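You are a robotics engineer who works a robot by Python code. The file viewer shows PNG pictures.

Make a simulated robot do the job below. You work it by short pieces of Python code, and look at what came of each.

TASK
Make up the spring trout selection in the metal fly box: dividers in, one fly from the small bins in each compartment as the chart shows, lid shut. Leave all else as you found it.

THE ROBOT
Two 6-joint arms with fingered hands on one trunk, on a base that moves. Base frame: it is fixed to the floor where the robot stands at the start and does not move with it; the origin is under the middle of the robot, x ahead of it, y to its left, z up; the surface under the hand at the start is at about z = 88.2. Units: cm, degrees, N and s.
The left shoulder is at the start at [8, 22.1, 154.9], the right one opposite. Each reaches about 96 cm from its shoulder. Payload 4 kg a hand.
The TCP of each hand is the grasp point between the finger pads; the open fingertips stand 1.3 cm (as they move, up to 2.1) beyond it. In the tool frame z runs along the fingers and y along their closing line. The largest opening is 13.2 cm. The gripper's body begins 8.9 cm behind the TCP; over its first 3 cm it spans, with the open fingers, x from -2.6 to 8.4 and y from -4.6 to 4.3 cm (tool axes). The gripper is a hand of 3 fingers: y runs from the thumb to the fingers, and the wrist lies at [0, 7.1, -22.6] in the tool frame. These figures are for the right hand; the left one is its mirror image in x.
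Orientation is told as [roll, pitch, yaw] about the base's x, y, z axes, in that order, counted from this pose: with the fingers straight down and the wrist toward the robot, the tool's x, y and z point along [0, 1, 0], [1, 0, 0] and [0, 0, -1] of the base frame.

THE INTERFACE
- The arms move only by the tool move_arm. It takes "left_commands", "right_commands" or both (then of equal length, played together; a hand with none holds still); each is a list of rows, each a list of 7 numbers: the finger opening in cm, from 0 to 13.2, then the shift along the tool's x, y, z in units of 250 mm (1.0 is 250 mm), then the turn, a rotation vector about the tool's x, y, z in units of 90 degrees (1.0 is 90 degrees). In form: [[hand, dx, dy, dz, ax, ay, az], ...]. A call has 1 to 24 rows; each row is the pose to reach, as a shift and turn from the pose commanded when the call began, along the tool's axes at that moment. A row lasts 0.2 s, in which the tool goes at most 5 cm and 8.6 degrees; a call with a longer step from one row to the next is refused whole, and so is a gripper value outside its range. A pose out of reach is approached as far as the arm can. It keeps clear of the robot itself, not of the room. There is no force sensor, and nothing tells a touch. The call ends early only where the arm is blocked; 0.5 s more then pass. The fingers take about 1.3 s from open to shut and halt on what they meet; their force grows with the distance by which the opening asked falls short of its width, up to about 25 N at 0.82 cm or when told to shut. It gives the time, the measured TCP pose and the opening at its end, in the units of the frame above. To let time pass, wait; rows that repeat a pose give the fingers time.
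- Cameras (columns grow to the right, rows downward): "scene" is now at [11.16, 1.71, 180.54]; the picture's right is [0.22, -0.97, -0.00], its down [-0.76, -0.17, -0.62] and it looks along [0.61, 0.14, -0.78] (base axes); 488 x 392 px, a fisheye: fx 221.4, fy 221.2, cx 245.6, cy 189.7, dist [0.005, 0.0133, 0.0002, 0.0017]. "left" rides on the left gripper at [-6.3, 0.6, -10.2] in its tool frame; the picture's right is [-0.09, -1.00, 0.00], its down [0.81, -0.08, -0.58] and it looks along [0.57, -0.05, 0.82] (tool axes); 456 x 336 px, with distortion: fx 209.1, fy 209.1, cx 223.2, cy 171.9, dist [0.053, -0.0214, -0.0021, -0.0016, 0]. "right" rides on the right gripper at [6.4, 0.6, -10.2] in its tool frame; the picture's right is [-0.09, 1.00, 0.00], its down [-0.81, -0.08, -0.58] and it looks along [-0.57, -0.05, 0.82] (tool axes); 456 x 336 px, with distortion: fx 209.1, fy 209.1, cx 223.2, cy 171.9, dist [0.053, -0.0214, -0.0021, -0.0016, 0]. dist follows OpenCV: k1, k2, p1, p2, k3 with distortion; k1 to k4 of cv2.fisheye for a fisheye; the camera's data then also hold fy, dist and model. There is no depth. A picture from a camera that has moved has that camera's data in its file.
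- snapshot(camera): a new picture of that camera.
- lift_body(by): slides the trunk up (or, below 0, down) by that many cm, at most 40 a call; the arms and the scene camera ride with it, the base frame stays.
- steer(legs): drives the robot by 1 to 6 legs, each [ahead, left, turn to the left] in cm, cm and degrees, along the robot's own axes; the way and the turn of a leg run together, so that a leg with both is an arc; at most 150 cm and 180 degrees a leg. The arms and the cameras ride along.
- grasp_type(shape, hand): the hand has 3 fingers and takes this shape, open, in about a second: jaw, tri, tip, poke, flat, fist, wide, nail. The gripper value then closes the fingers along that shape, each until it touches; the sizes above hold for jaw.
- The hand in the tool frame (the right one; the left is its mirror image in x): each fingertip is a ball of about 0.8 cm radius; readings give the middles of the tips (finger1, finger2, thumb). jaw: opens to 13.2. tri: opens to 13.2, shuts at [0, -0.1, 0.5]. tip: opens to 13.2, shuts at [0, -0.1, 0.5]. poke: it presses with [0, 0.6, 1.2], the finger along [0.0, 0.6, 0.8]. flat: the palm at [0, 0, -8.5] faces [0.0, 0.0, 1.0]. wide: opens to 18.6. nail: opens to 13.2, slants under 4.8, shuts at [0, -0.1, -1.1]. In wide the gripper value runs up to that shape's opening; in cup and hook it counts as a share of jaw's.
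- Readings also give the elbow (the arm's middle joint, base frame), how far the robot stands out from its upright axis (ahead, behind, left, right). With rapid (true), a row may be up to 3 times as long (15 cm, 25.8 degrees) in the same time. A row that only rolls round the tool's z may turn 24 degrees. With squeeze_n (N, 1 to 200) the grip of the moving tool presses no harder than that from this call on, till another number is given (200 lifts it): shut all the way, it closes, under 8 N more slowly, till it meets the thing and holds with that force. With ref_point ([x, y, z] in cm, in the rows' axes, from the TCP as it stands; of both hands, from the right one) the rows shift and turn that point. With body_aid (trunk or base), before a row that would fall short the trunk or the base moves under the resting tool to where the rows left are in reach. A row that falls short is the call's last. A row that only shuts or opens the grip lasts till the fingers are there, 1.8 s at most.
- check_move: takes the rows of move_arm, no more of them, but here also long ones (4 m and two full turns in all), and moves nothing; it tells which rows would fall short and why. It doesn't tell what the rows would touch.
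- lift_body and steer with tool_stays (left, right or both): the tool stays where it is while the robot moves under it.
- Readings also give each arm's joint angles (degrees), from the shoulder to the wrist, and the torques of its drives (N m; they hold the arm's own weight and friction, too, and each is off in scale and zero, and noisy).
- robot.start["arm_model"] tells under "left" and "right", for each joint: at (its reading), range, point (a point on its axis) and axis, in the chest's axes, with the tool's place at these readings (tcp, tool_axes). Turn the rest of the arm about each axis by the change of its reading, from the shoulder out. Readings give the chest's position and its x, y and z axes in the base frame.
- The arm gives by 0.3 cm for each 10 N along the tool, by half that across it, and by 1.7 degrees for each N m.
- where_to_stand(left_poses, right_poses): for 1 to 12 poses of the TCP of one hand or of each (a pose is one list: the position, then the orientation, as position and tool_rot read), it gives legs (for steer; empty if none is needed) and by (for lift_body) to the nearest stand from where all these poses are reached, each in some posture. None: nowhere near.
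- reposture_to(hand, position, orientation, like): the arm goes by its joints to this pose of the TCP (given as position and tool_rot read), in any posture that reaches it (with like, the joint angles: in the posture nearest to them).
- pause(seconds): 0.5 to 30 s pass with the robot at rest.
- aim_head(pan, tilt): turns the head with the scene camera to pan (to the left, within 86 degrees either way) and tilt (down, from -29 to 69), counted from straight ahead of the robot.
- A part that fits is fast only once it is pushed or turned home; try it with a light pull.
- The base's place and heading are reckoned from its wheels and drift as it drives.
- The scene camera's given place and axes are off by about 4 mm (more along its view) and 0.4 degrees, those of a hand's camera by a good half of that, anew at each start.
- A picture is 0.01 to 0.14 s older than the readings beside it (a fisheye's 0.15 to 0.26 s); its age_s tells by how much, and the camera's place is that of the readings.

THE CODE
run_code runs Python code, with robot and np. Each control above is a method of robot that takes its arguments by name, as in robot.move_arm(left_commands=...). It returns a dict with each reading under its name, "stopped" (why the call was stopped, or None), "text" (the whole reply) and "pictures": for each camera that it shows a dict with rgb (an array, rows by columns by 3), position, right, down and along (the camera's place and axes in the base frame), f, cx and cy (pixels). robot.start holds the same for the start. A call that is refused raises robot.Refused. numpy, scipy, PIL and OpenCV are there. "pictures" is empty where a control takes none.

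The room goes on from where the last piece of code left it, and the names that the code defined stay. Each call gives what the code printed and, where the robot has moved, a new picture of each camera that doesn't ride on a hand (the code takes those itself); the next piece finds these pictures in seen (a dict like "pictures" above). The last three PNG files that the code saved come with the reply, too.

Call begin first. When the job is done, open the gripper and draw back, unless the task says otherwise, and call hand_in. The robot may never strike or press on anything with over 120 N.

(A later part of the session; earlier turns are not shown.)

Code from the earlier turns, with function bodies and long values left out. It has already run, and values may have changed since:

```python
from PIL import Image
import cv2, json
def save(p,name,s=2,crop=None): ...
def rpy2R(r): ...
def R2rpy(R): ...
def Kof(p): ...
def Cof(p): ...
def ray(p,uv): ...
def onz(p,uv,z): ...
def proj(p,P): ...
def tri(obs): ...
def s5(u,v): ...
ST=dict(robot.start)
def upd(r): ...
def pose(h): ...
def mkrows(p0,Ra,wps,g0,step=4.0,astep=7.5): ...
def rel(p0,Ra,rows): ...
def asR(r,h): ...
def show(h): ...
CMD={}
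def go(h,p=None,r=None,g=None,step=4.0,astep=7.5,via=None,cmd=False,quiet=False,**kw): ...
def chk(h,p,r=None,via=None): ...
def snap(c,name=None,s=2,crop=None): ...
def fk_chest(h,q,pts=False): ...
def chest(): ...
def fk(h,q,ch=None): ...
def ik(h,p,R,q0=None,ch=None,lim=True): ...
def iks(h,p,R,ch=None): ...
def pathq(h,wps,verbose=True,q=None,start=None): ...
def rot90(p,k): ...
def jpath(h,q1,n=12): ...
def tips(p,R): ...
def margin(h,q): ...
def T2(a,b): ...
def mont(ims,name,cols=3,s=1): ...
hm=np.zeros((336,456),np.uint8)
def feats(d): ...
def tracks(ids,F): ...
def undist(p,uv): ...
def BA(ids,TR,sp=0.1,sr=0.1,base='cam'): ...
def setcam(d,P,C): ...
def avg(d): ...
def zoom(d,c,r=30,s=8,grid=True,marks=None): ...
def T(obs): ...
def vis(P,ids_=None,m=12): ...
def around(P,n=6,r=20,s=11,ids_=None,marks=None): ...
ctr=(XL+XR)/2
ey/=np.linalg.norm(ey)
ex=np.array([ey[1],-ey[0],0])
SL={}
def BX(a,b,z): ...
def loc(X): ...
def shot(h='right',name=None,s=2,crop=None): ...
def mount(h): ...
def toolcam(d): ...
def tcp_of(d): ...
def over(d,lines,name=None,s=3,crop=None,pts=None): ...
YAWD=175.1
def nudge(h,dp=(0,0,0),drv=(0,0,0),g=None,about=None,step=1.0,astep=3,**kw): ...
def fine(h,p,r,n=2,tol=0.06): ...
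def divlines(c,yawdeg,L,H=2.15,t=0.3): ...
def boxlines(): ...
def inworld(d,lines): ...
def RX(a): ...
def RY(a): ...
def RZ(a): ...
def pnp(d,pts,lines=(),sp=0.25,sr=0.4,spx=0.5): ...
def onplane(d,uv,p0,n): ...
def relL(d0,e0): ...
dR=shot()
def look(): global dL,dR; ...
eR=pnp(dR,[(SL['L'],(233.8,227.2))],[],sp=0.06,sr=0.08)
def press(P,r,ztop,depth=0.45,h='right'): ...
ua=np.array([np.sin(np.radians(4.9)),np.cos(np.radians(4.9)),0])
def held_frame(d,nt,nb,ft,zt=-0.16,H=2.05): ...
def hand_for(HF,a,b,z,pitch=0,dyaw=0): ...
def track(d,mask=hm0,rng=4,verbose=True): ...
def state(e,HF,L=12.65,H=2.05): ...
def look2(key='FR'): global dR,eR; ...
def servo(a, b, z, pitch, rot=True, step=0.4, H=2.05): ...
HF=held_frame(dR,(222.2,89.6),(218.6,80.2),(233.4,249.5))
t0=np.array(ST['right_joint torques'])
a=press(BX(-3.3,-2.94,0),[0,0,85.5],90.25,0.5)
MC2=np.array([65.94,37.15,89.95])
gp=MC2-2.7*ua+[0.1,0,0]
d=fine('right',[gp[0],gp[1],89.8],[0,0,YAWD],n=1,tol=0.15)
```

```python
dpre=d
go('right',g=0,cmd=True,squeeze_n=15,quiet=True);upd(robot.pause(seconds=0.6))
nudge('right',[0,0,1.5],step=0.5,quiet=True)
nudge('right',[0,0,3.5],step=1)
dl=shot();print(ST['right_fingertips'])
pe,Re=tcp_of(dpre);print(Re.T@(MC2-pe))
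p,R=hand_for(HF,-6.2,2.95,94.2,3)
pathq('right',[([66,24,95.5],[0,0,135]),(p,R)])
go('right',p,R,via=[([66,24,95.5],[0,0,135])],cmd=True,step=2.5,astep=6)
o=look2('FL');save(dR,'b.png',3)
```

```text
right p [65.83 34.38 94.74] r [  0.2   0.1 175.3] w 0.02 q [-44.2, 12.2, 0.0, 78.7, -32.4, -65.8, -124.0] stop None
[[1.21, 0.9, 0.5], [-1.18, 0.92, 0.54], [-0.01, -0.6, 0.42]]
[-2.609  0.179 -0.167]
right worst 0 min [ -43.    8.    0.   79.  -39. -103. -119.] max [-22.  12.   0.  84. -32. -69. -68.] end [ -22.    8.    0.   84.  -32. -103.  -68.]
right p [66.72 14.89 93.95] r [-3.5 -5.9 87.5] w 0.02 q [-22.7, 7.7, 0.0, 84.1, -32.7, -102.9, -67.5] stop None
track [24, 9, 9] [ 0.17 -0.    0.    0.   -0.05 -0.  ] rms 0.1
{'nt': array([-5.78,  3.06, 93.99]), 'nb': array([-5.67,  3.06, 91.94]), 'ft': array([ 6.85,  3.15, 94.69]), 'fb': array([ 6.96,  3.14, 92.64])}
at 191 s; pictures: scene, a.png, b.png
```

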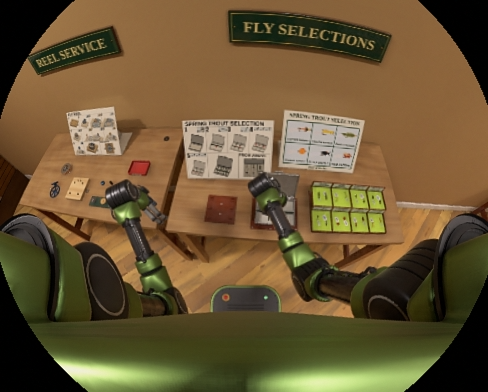

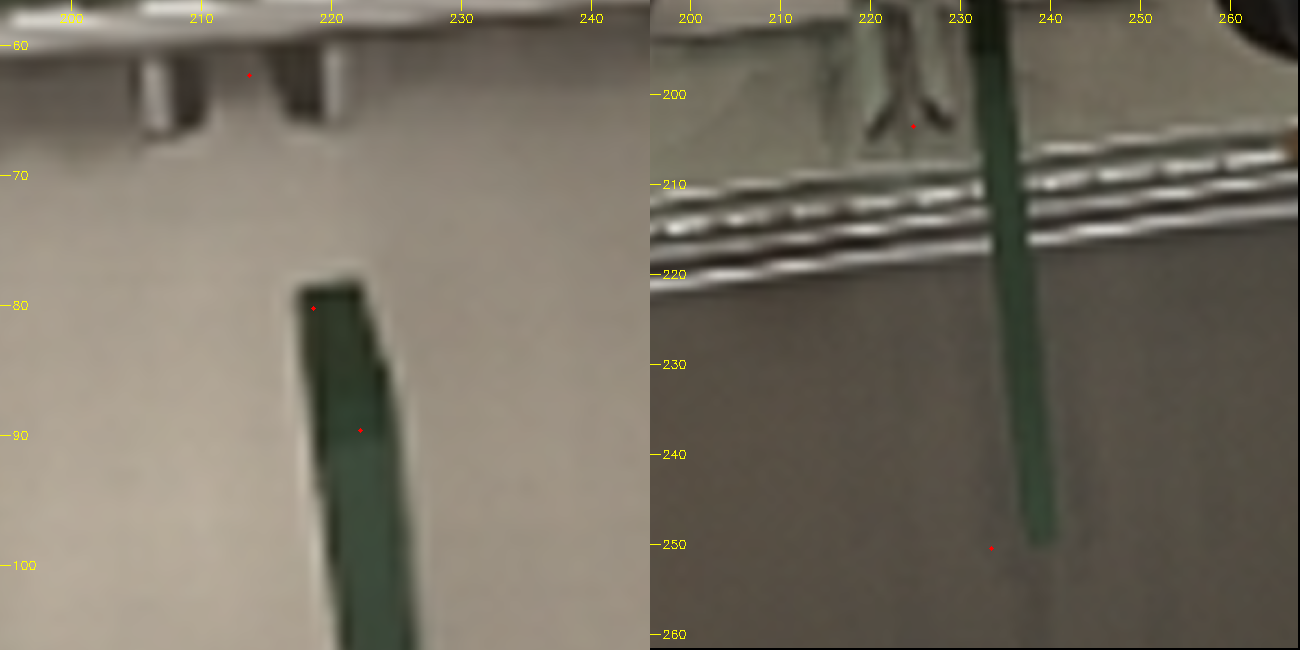

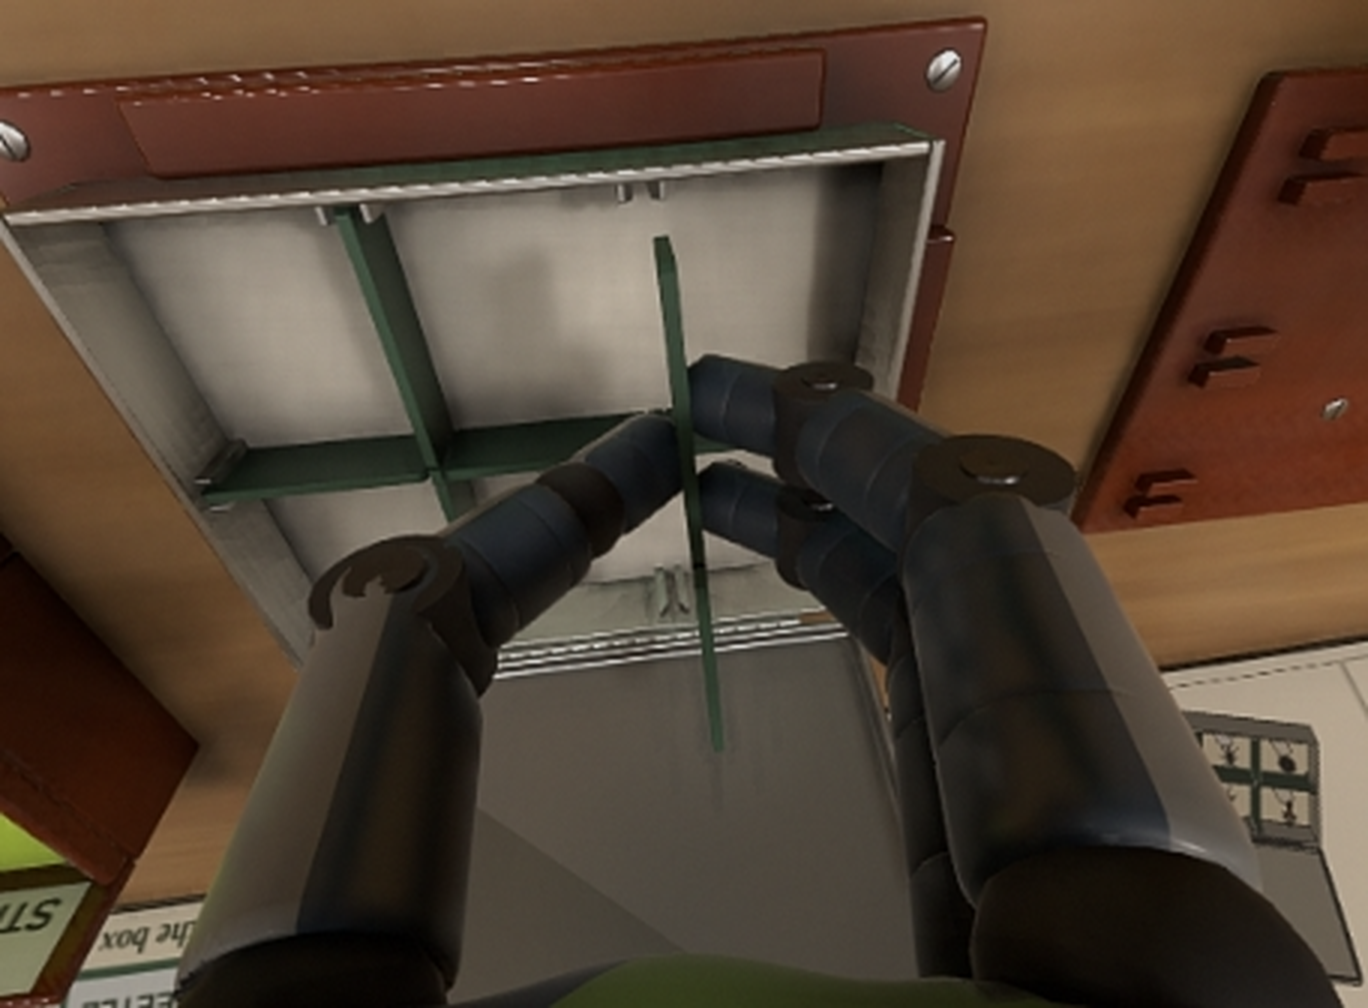

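```python
HF=held_frame(dR,(221.9,87.6),(219.9,78.4),(238.8,250.2));state(eR,HF)
servo(-6.22,2.96,90.9,3);o=look2('FL')
servo(-6.28,2.96,90.2,3);o=look2('FL')
```

```text
near top [ 3.694  0.125 -0.16 ] near bot [ 3.694 -0.008  1.89 ] far top [-9.189  0.265 -0.16 ] L 12.883503202403473
{'nt': array([-5.87,  3.05, 93.98]), 'nb': array([-5.75,  3.14, 91.94]), 'ft': array([ 6.75,  3.58, 94.73]), 'fb': array([ 6.86,  3.66, 92.69])}
servo [-0.48 -0.22 -1.05] [-2.15  0.52 -2.51]
track [28, 9, 7] [ 0.16  0.03  0.01  0.02 -0.05  0.02] rms 0.11
{'nt': array([-6.27,  3.01, 92.99]), 'nb': array([-6.16,  3.02, 90.94]), 'ft': array([ 6.36,  2.95, 93.69]), 'fb': array([ 6.47,  2.96, 91.64])}
servo [-0.12 -0.02 -0.75] [-0.37  0.2   0.25]
track [28, 8, 5] [ 0.16 -0.05 -0.02 -0.01 -0.04  0.01] rms 0.12
{'nt': array([-6.42,  2.99, 92.31]), 'nb': array([-6.32,  2.99, 90.27]), 'ft': array([ 6.22,  3.02, 92.91]), 'fb': array([ 6.32,  3.01, 90.86])}
at 194 s; pictures: scene, a.png
```

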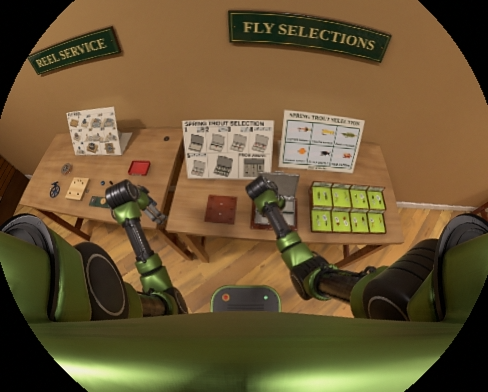

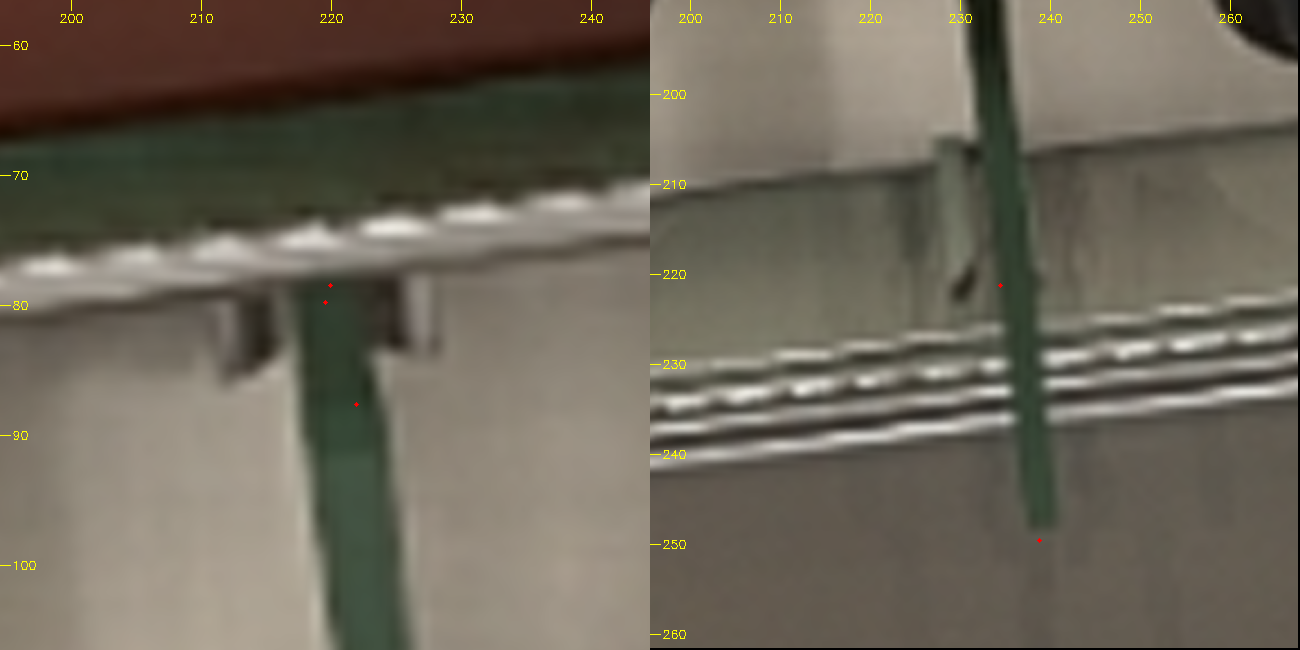

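```python
nudge('right',0.03*ex-0.03*ey+[0,0,-0.1],quiet=True)
nudge('right',[0,0,0],ey*2.0,about=BX(-6.33,2.96,90.15),quiet=True,astep=0.5);o=look2('FL')
```

```text
track [28, 8, 7] [ 0.06  0.07 -0.07  0.04 -0.01  0.02] rms 0.12
{'nt': array([-6.33,  2.93, 92.16]), 'nb': array([-6.3 ,  2.92, 90.11]), 'ft': array([ 6.32,  2.93, 92.36]), 'fb': array([ 6.35,  2.93, 90.31])}
at 196 s; pictures: scene, a.png
```

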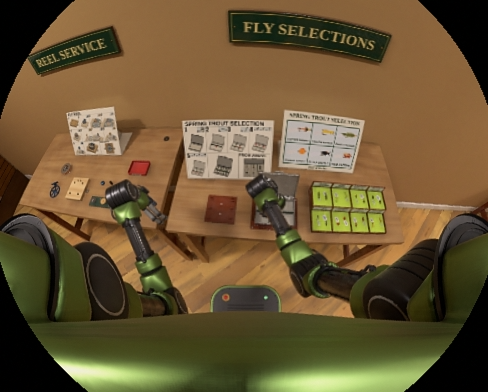

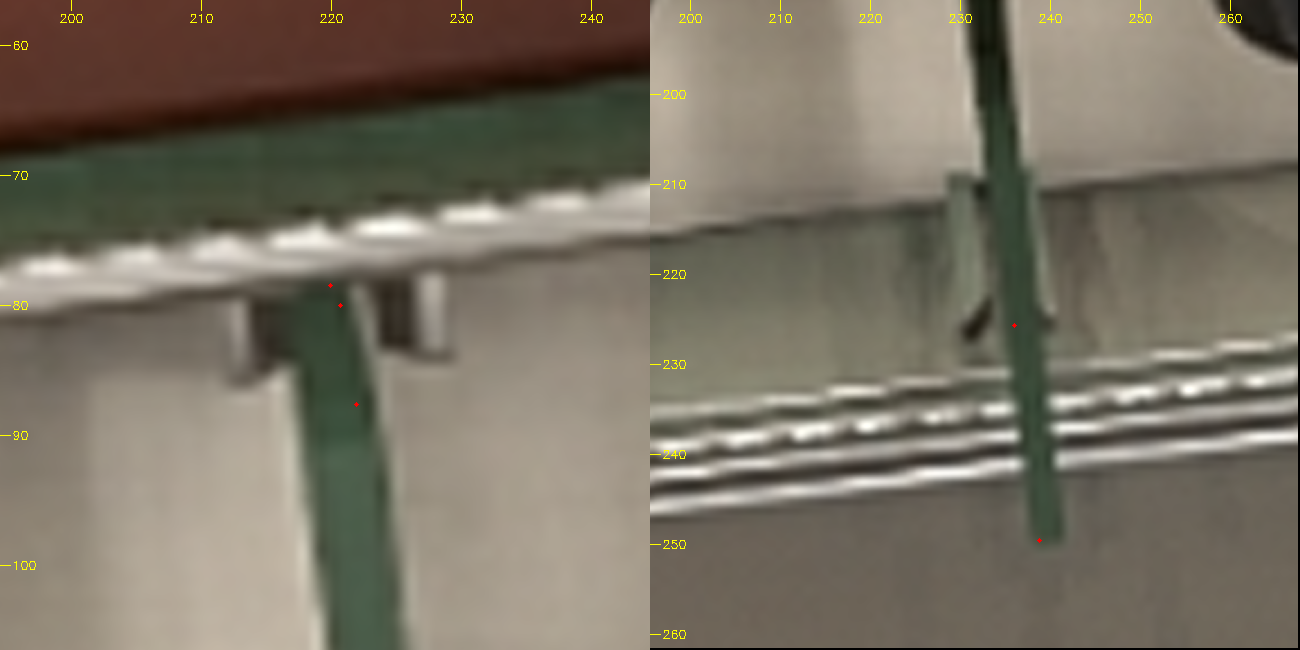

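```python
nudge('right',0.03*ey+[0,0,-0.5],quiet=True,step=0.2);o=look2('FL')
```

```text
track [27, 8, 4] [ 0.14  0.03 -0.    0.02 -0.04 -0.  ] rms 0.11
{'nt': array([-6.31,  2.96, 91.73]), 'nb': array([-6.28,  2.95, 89.68]), 'ft': array([ 6.34,  2.97, 91.93]), 'fb': array([ 6.37,  2.96, 89.88])}
at 198 s; pictures: scene, a.png
```

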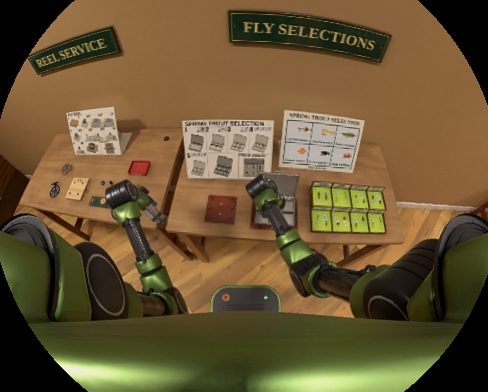

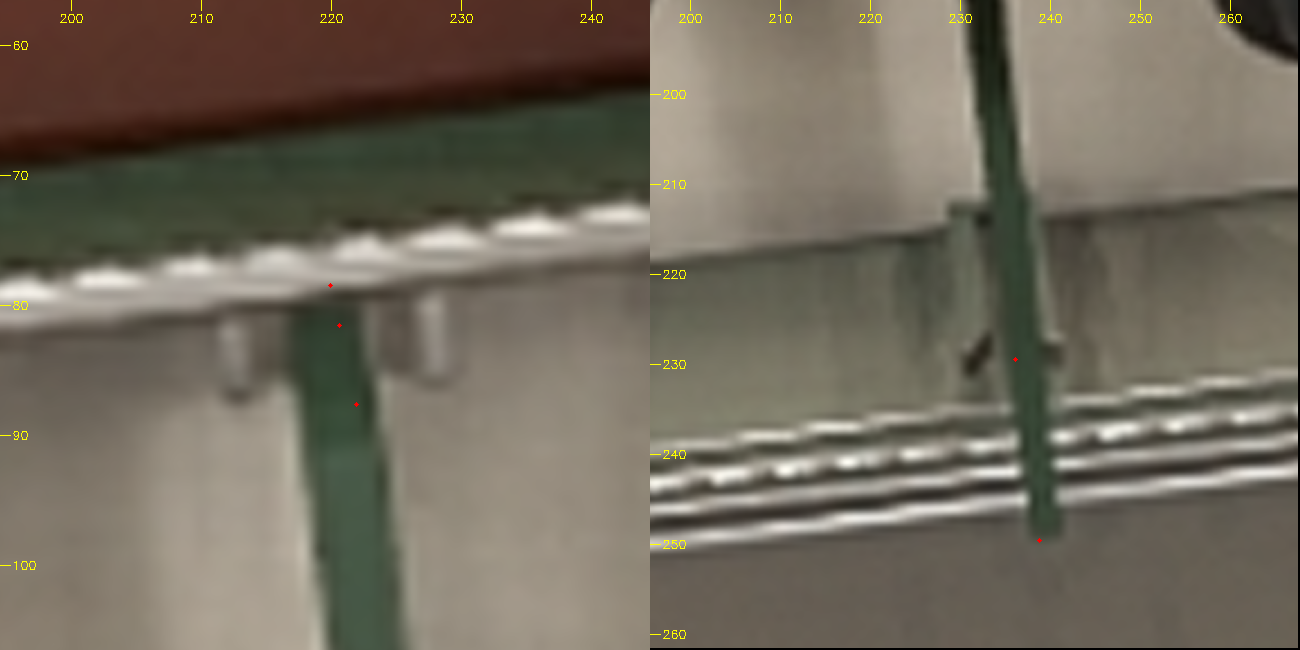

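```python
nudge('right',-0.02*ex+[0,0,-0.8],ey*0.6,quiet=True,step=0.2);o=look2('FL');Image.open('a.png').save('b.png')
nudge('right',[0,0,-0.9],quiet=True,step=0.2);o=look2('FL')
```

```text
track [26, 7, 2] [ 0.11 -0.08  0.02 -0.04 -0.03  0.02] rms 0.13
{'nt': array([-6.29,  3.  , 90.84]), 'nb': array([-6.27,  2.99, 88.79]), 'ft': array([ 6.36,  2.99, 90.95]), 'fb': array([ 6.38,  2.98, 88.9 ])}
track [17, 7, 0] [ 0.13 -0.04  0.01 -0.02 -0.03  0.02] rms 0.16
{'nt': array([-6.33,  2.98, 90.12]), 'nb': array([-6.31,  2.97, 88.07]), 'ft': array([ 6.32,  2.94, 90.23]), 'fb': array([ 6.34,  2.93, 88.18])}
at 202 s; pictures: scene, b.png, a.png
```

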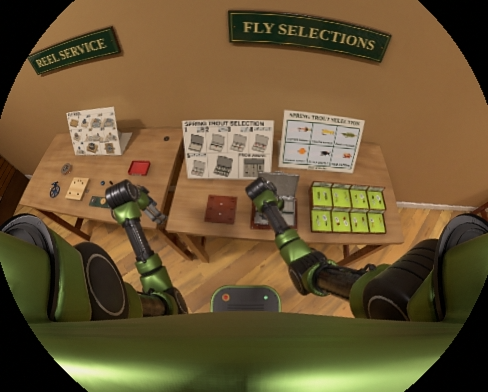

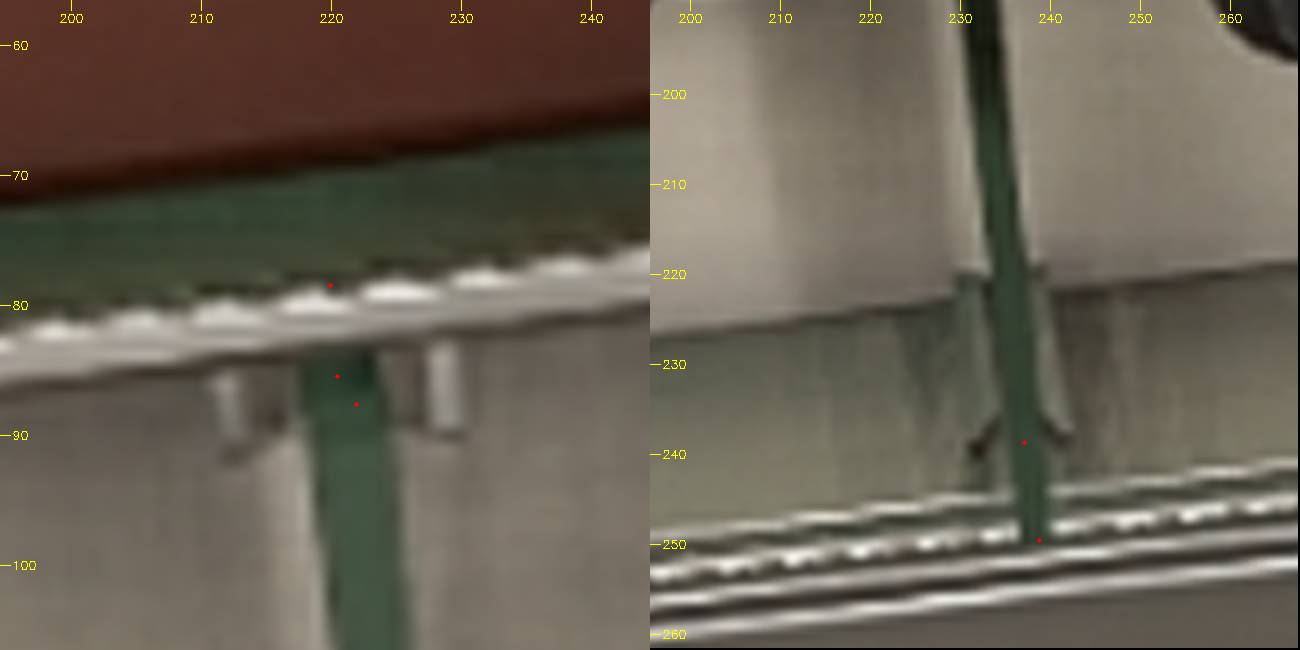

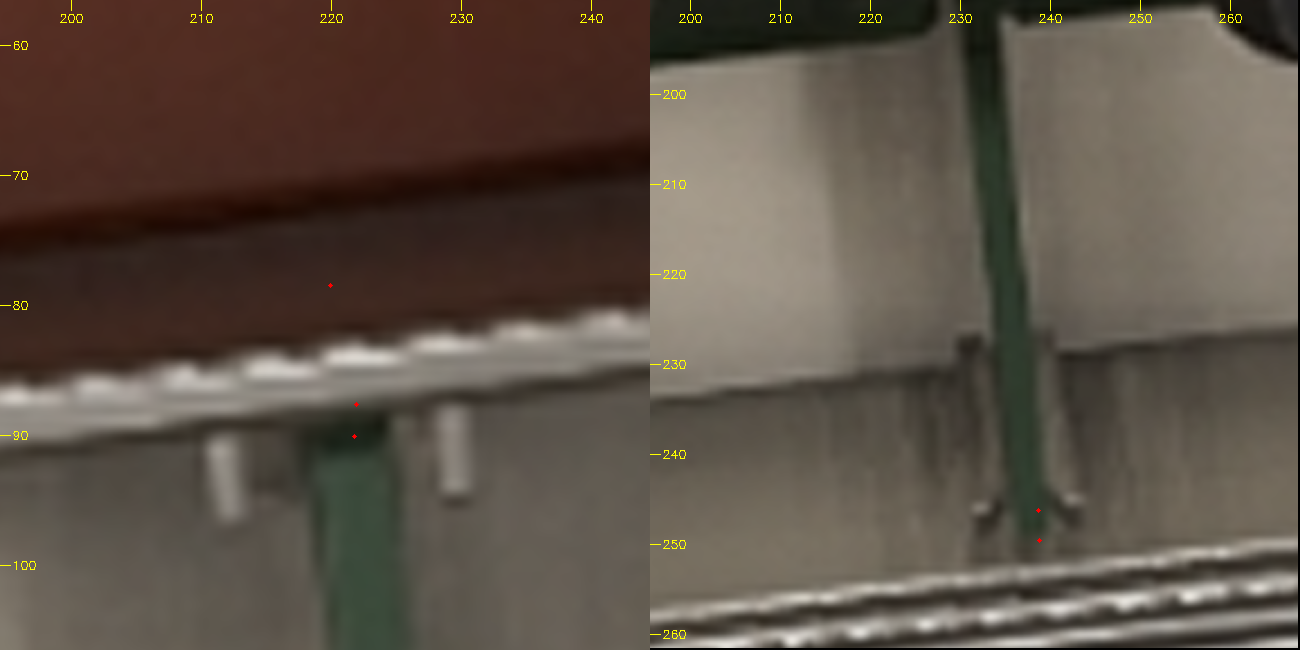

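```python
nudge('right',[0,0,-0.15],quiet=True,step=0.2)
go('right',g=1.6,cmd=True,quiet=True);upd(robot.pause(seconds=0.5))
nudge('right',[0,0,3.5],step=1.2,quiet=True)
go('right',g=0,cmd=True,squeeze_n=20,quiet=True)
a=press(BX(-3.3,2.96,0),[0,0,88],90.25,0.5)
b=press(BX(3.3,2.96,0),[0,0,88],90.25,0.5)
go('right',BX(-2,0,95),[0,0,90],g=11,cmd=True);upd(robot.pause(seconds=0.8))
d=shot(name='a.png',s=3);dGrid=d
pathq('right',[(BX(-8,0,102),[0,-30,90])])
```

```text
[(np.float64(91.6), np.float64(91.59), [0.9, -0.1]), (np.float64(91.27), np.float64(91.42), [-0.6, -0.9]), (np.float64(90.94), np.float64(91.34), [-2.4, -2.7])]
[(np.float64(91.55), np.float64(91.55), [0.7, 0.5]), (np.float64(91.21), np.float64(91.41), [-0.5, -0.9]), (np.float64(90.88), np.float64(91.42), [-3.2, -2.7])]
right p [67.21 12.   94.89] r [-0.3 -0.2 90. ] w 11.13 q [-21.3, 9.4, 0.0, 82.5, -38.1, -104.8, -74.4] stop None
right worst 0 min [ -18.   -3.    0.   90.  -32. -107.  -86.] max [  -7.    6.    0.  110.  -10. -105.  -78.] end [  -7.   -3.    0.  110.  -10. -107.  -86.]
at 219 s; pictures: scene, a.png
```

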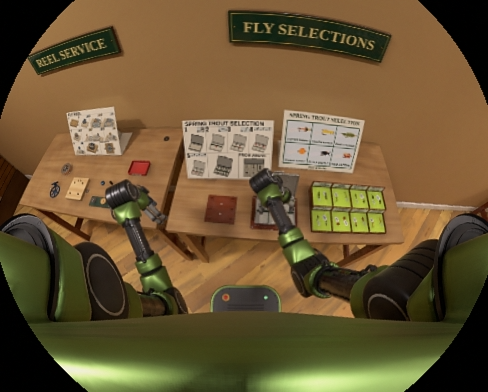

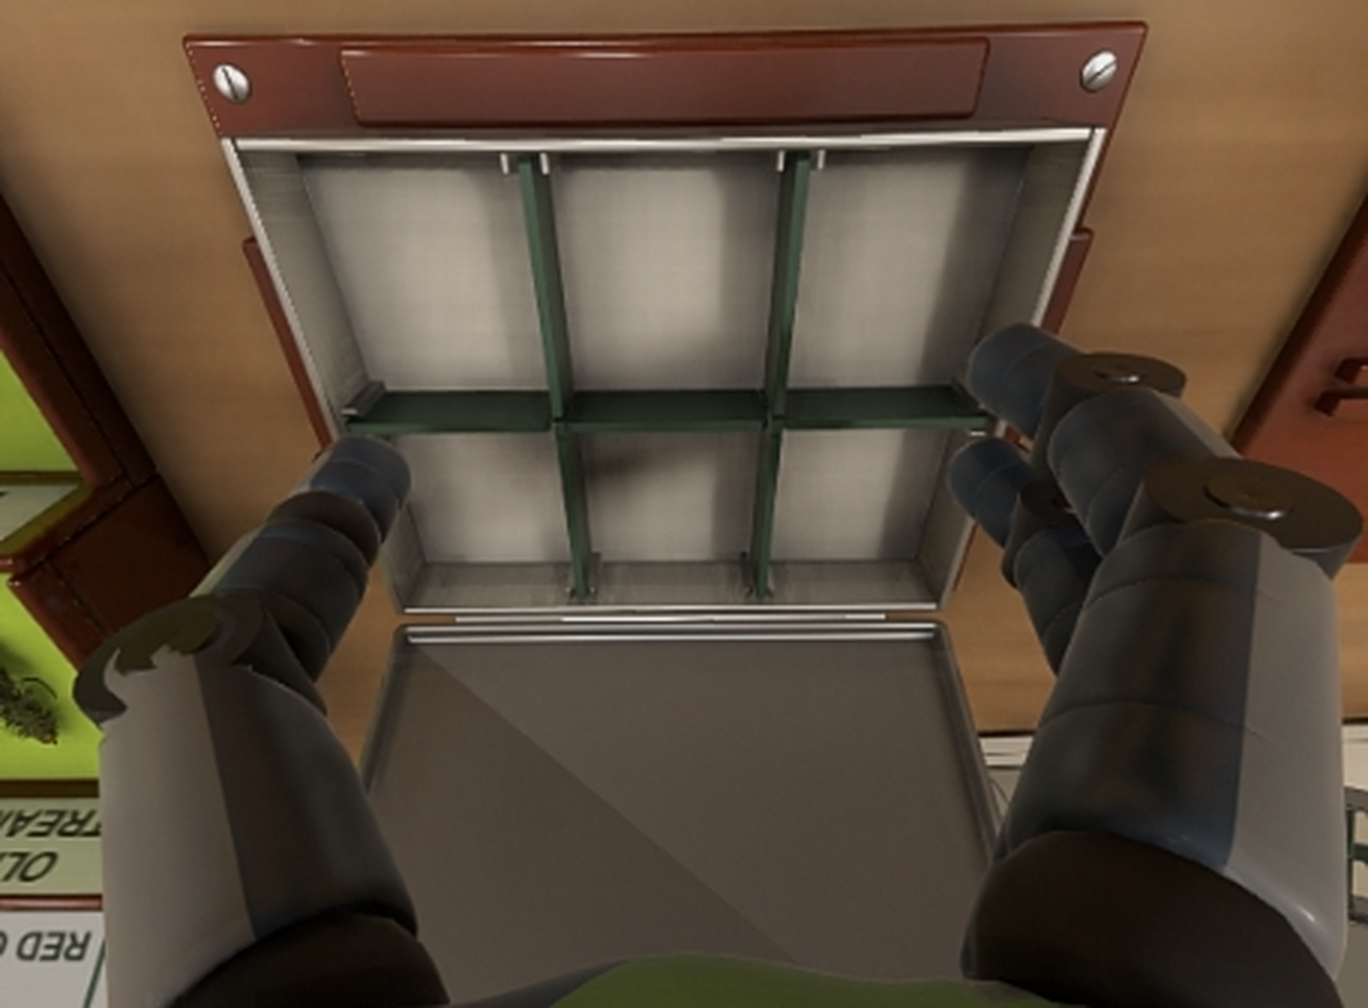

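```python
c,C=chest();print(c)
flies=dict(olive=(82,-10),copper=(79,-32),beetle=(78,-43),egg=(66,-22),caddis=(65,-33),hopper=(64,-44))
comp=dict(copper=(3.25,5.85),hopper=(3.25,0),olive=(3.25,-5.85),egg=(-3.25,5.85),beetle=(-3.25,0),caddis=(-3.25,-5.85))
def mg(p,y,ch):
    q,e=ik('right',np.array(p,float),[0,0,y],[0,30,0,60,-30,-70,-70],ch=ch);return int(margin('right',q)) if e<0.1 else -int(np.ceil(e))
for dx,dy,dz in((0,0,0),(2,0,0),(2,-5,0),(2,-10,0),(4,-5,0),(4,-10,0),(4,-8,1.5),(4,-8,-3)):
    ch=(c+[dx,dy,dz],C)
    print((dx,dy,dz),[(mg([*v,89.5],86,ch),mg([*v,96],86,ch)) for v in flies.values()],'|',[(mg(BX(*v,90),92,ch),mg(BX(*v,95),92,ch)) for v in comp.values()])
```

```text
[ 18.04  25.01 156.62]
(0, 0, 0) [(-1, 33), (-3, 21), (-6, -3), (43, 34), (54, 44), (25, 51)] | [(21, 13), (22, 15), (25, 18), (14, 7), (17, 10), (21, 14)]
(2, 0, 0) [(29, 30), (-2, 36), (-5, -2), (43, 34), (54, 44), (35, 49)] | [(19, 11), (20, 13), (24, 17), (13, 6), (16, 9), (20, 13)]
(2, -5, 0) [(31, 27), (-1, 43), (-3, 10), (39, 30), (49, 40), (50, 49)] | [(18, 10), (18, 11), (20, 13), (11, 4), (13, 6), (16, 9)]
(2, -10, 0) [(30, 24), (31, 38), (-2, 38), (34, 25), (44, 35), (54, 45)] | [(20, 10), (18, 9), (18, 11), (11, 3), (11, 4), (13, 6)]
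(4, -5, 0) [(35, 25), (31, 42), (-2, 32), (39, 30), (49, 40), (55, 48)] | [(16, 8), (17, 9), (19, 12), (9, 2), (11, 4), (15, 8)]
(4, -10, 0) [(32, 22), (41, 37), (-1, 46), (34, 26), (45, 36), (54, 45)] | [(16, 7), (15, 7), (16, 9), (9, 1), (9, 2), (12, 5)]
(4, -8, 1.5) [(35, 25), (31, 41), (-2, 36), (38, 29), (48, 39), (57, 49)] | [(19, 10), (18, 10), (20, 12), (12, 3), (12, 5), (15, 8)]
(4, -8, -3) [(28, 19), (44, 35), (27, 45), (32, 24), (42, 33), (52, 42)] | [(11, 3), (11, 4), (13, 6), (4, -1), (6, -1), (9, 2)]
at 219 s; pictures: none, as the robot has not moved
```

```python
go('right',BX(-3,6,97),[0,0,110],g=6,cmd=True)
r=upd(robot.steer(legs=[[2,-10,0]]));print(r['stopped'],r['robot x, y, heading'],r['chest position']);CMD.clear()
go('right',BX(-2.5,0,95),[0,0,92],g=6);upd(robot.pause(seconds=0.5))
es=[]
for P,y in ((BX(-2.5,0,95),92),(BX(-3.5,-2,94),98),(BX(-2.0,2,95),100)):
    go('right',P,[0,0,y],cmd=True,quiet=True);upd(robot.pause(seconds=0.5));d=shot();e=track(d,mask=hm,rng=7);es.append((d,e))
over(es[0][0],boxlines(),'a.png',pts=list(SL.values()))
```

```text
right p [66.68 18.05 96.95] r [ -0.3   0.2 110.2] w 6.12 q [-29.6, 8.9, 0.0, 86.5, -40.3, -100.0, -86.0] stop None
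None [19.44, 15.35, 0.1] [19.84, 15.64, 156.57]
right p [66.42 11.88 94.98] r [ 0.  -0.1 92.1] w 5.98 q [-33.8, 12.3, 0.0, 78.8, -35.6, -110.6, -65.1] stop None
track [30, 7, 17] [ 0.09 -0.12 -0.02 -0.05 -0.02 -0.02] rms 0.19
track [30, 2, 12] [ 0.21 -0.09  0.05 -0.04 -0.07 -0.02] rms 0.16
track [30, 12, 22] [ 0.14 -0.18 -0.02 -0.08 -0.03 -0.02] rms 0.27
at 227 s; pictures: scene, a.png
```

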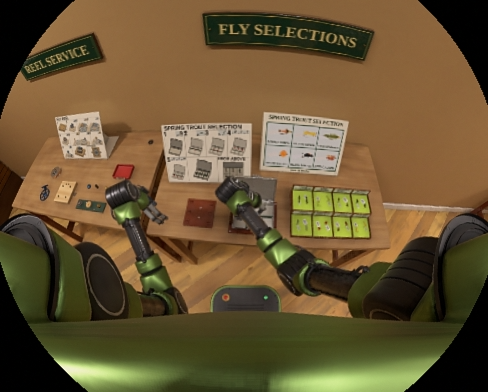

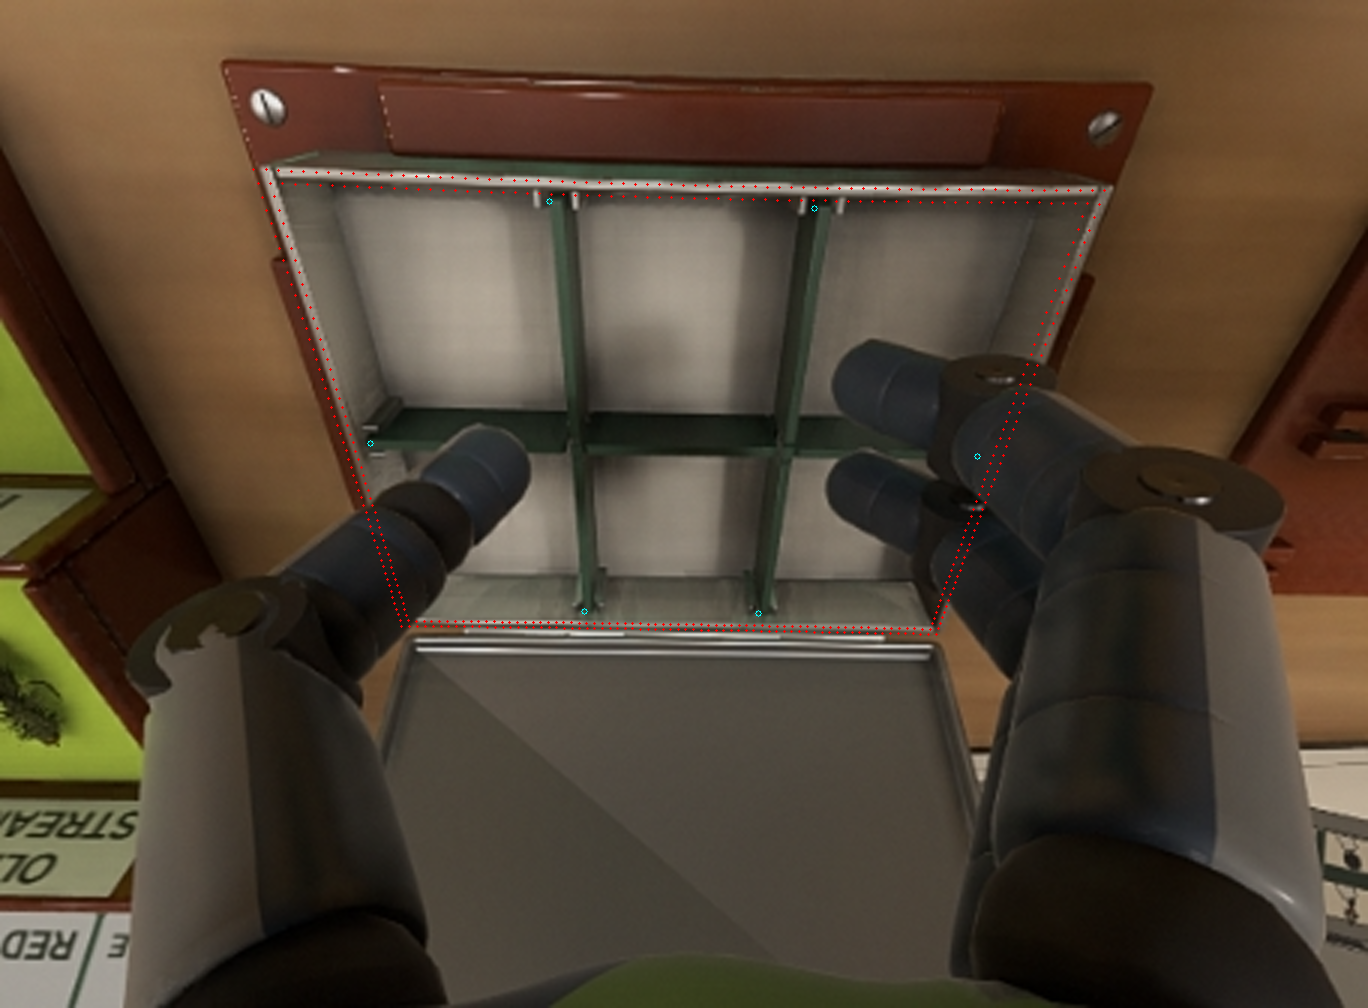

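```python
sh=np.array([-0.15,0.16,0]);ctr=ctr+sh
for k in SL: SL[k]=SL[k]+sh
views=[([68,-5,97],95),([70,-11,97],90),([81,-10,97],88),([82,-21,97],88),([80,-33,96.5],88),([78,-43,96.5],88),([66,-44,96.5],88),([67,-33,96.5],88),([68,-22,96.5],88)]
st=pose('right');q=None
for p,y in views:
    w,Q=pathq('right',[(p,[0,0,y])],q=q,start=st,verbose=False);q=Q[-1];st=(np.array(p,float),rpy2R([0,0,y]));print(p,w,q.round(0))
```

```text
[68, -5, 97] 0 [ -12.    4.    0.   92.  -40. -100.  -88.]
[70, -11, 97] 0 [ -4.   7.   0.  89. -40. -97. -91.]
[81, -10, 97] 0 [ -4.  26.   0.  62. -40. -92. -84.]
[82, -21, 97] 0 [  8.  29.   0.  58. -40. -84. -92.]
[80, -33, 96.5] 0 [  20.   31.    0.   53.  -40.  -74. -100.]
[78, -43, 96.5] 0 [  30.   37.    0.   43.  -39.  -64. -105.]
[66, -44, 96.5] 0 [  38.   17.    0.   74.  -34.  -69. -120.]
[67, -33, 96.5] 0 [  26.    9.    0.   85.  -37.  -78. -111.]
[68, -22, 96.5] 0 [  11.    5.    0.   90.  -39.  -88. -101.]
at 227 s; pictures: none, as the robot has not moved
```

```python
SV=[]
for p,y in views:
    res=go('right',p,[0,0,y],cmd=True,quiet=True,step=3)
    if res['stopped']: break
    upd(robot.pause(seconds=0.5));SV.append(shot())
print([d['id'] for d in SV])
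def ortho(d,x0,x1,y0,y1,z=88.2,s=30):
    ys=np.arange(y1,y0,-1/s);xs=np.arange(x1,x0,-1/s);Y,X=np.meshgrid(ys,xs)
    P=np.c_[X.ravel(),Y.ravel(),np.full(X.size,z)]
    c=(P-d['position'])@Cof(d);n=c[:,:2]/np.maximum(c[:,2:],0.1);r2=(n**2).sum(1);k=d['dist']
    rad=1+k[0]*r2+k[1]*r2**2
    u=n[:,0]*rad+2*k[2]*n[:,0]*n[:,1]+k[3]*(r2+2*n[:,0]**2);v=n[:,1]*rad+k[2]*(r2+2*n[:,1]**2)+2*k[3]*n[:,0]*n[:,1]
    u=u*d['f']+d['cx'];v=v*d['f']+d['cy'];u[r2>2.2]=-50
    im=cv2.remap(d['rgb'],u.reshape(X.shape).astype(np.float32),v.reshape(X.shape).astype(np.float32),cv2.INTER_CUBIC)
    stp=1 if s>=40 else 2
    for x in range(int(np.ceil(x0/stp))*stp,int(x1)+1,stp):
        yy=int((x1-x)*s);cv2.line(im,(0,yy),(8,yy),(255,0,255),1);cv2.putText(im,str(x),(10,yy+4),0,0.4,(255,0,255),1)
    for y in range(int(np.ceil(y0/stp))*stp,int(np.floor(y1))+1,stp):
        xx=int((y1-y)*s);cv2.line(im,(xx,0),(xx,8),(255,0,255),1);cv2.putText(im,str(y),(xx-10,20),0,0.4,(255,0,255),1)
    return im
mont([rot90(d,2) for d in SV],'a.png')
```

```text
STOPPED stopped in row 4 (right hand): the arm was blocked; the commanded pose is now the measured one
[119, 120, 121]
at 235 s; pictures: scene, a.png
```

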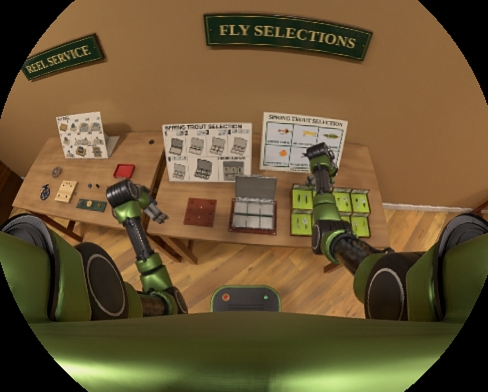

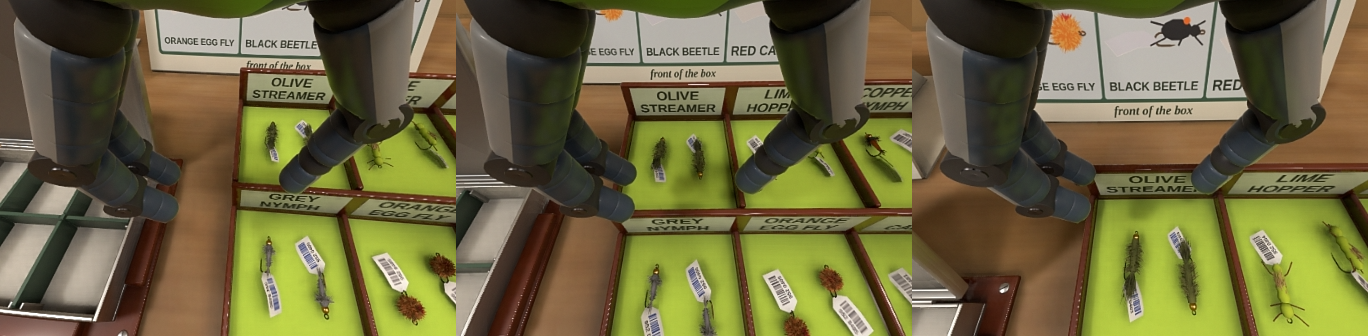

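```python
print(ST['text'])
d=shot(name='a.png',s=2);save(rot90(d,2),'a.png',3)
sc=snap('scene');save(sc,'b.png',6,(230,100,420,300))
print(fk_chest('right',ST['right_joint angles'],True)[2]+chest()[0])
```

```text
clock: 234.7
left_position: [61.97, 48.6, 108.12]
left_tool_rot: [14.4, -11.2, -141.7]
left_grip_width: 8.07
left_shape: jaw
left_fingertips: [[-1.16, 4.83, 0.49], [1.19, 4.77, 0.5], [0.01, -4.91, 0.38]]
left_joint angles: [25.4, -6.1, 0.0, 122.7, 4.3, -85.6, -160.0]
left_joint torques: [1.1, 6.99, 1.49, 9.14, 0.15, 0.17, 0.06]
left_elbow: [27.59, 37.4, 119.13]
right_position: [79.15, -18.19, 96.84]
right_tool_rot: [3.9, -1.5, 93.4]
right_grip_width: 4.9
right_shape: jaw
right_fingertips: [[1.17, 2.97, 0.58], [-1.19, 4.9, 0.43], [-0.05, -2.12, -0.07]]
right_joint angles: [5.4, 24.1, 0.0, 64.3, -38.5, -86.4, -98.3]
right_joint torques: [0.73, 20.55, 0.15, 8.99, 0.07, 6.26, 3.22]
right_elbow: [46.7, -8.73, 123.88]
right joints allow a turn about the tool's z of: [80.0, -70.0]
trunk travel left (down, up): [-81.9, 2.1]
robot x, y, heading: [19.98, 14.91, 0.2]
stands out: [64.6, 29.0, 43.8, 40.3]
chest position: [19.46, 15.48, 156.74]
chest axes: [[1.0, 0.0008, 0.0023], [-0.0007, 1.0, -0.0017], [-0.0023, 0.0017, 1.0]]
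head pan, tilt: [0.0, 60.0]
stopped in row 4 (right hand): the arm was blocked; the commanded pose is now the measured one
[[ 26.83   -6.6   167.14 ]
 [ 26.87   -6.6   156.78 ]
 [ 31.484  -7.041 146.533]
 [ 45.681  -8.373 124.175]
 [ 56.49   -9.39  120.113]
 [ 79.633 -11.574 119.551]
 [ 79.528 -15.932 114.071]]
at 235 s; pictures: a.png, b.png
```

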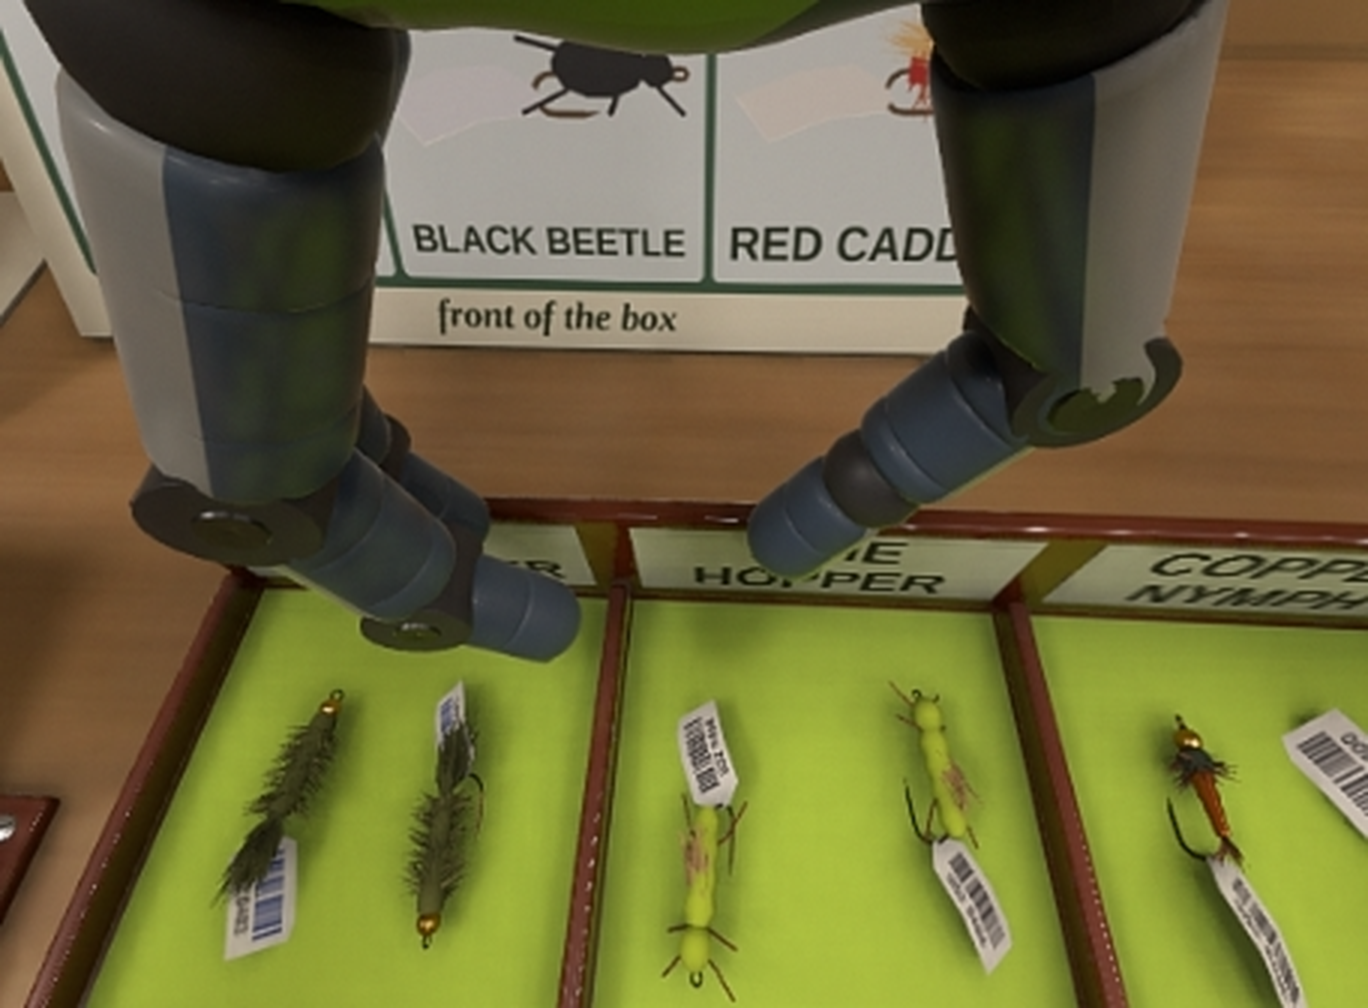

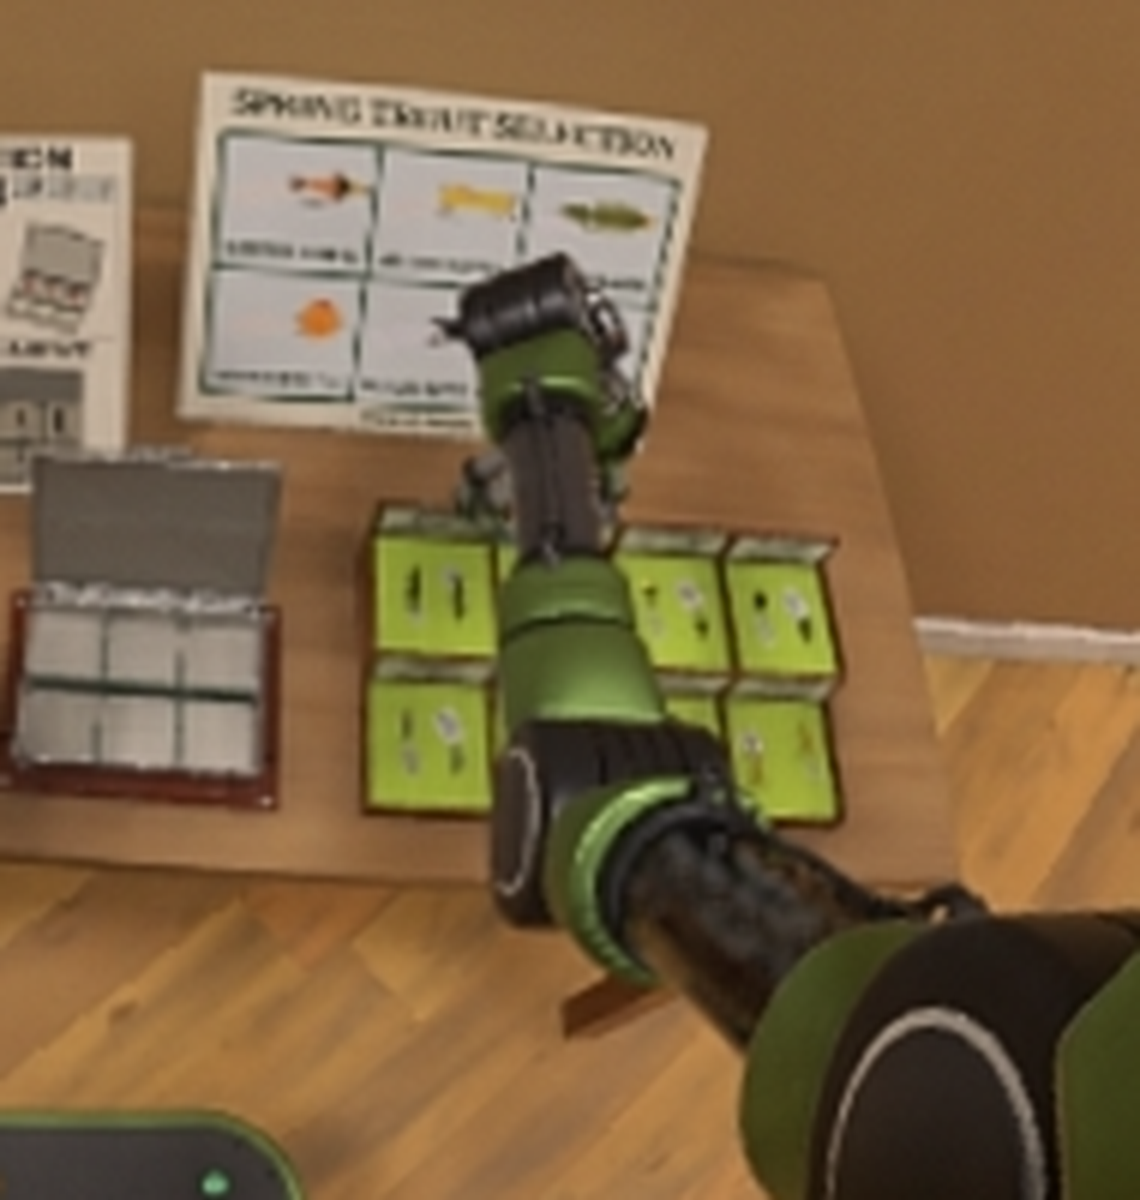

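```python
CMD.pop('right',None)
p0,Ra=pose('right')
go('right',p0+[-1.2,0.3,1.2],step=0.6)
go('right',p0+[-3,0.3,4],[0,0,90],cmd=True,step=1.2,astep=3)
upd(robot.pause(seconds=0.5));print(ST['right_fingertips'],ST['right_joint torques'])
d=shot();SV.append(d);save(rot90(d,2),'a.png',3)
for i,s in enumerate(SV[:3]): print(s['id'],s['tp'])
mont([zoom(SV[0],(150,200),110,3),zoom(SV[1],(220,190),110,3),zoom(SV[2],(190,110),110,3),zoom(SV[3],(240,130),110,3)],'b.png',2)
```

```text
right p [ 78.65 -18.06  97.23] r [ 3.1 -1.3 92.4] w 6.02 q [5.1, 22.0, 0.0, 69.0, -38.7, -88.5, -98.1] stop None
right p [ 76.81 -17.86  99.89] r [-0.9  0.1 88.9] w 6.02 q [4.7, 16.6, 0.0, 81.2, -40.0, -93.0, -97.1] stop None
[[1.27, 3.77, 0.49], [-1.28, 3.73, 0.55], [-0.07, -3.85, 0.42]] [-1.4, 12.63, 0.39, 8.56, -0.09, 0.06, 0.16]
119 [68.01 -5.17 96.87]
120 [ 69.87 -11.17  97.02]
121 [ 79.27 -10.06  96.96]
at 238 s; pictures: scene, a.png, b.png
```

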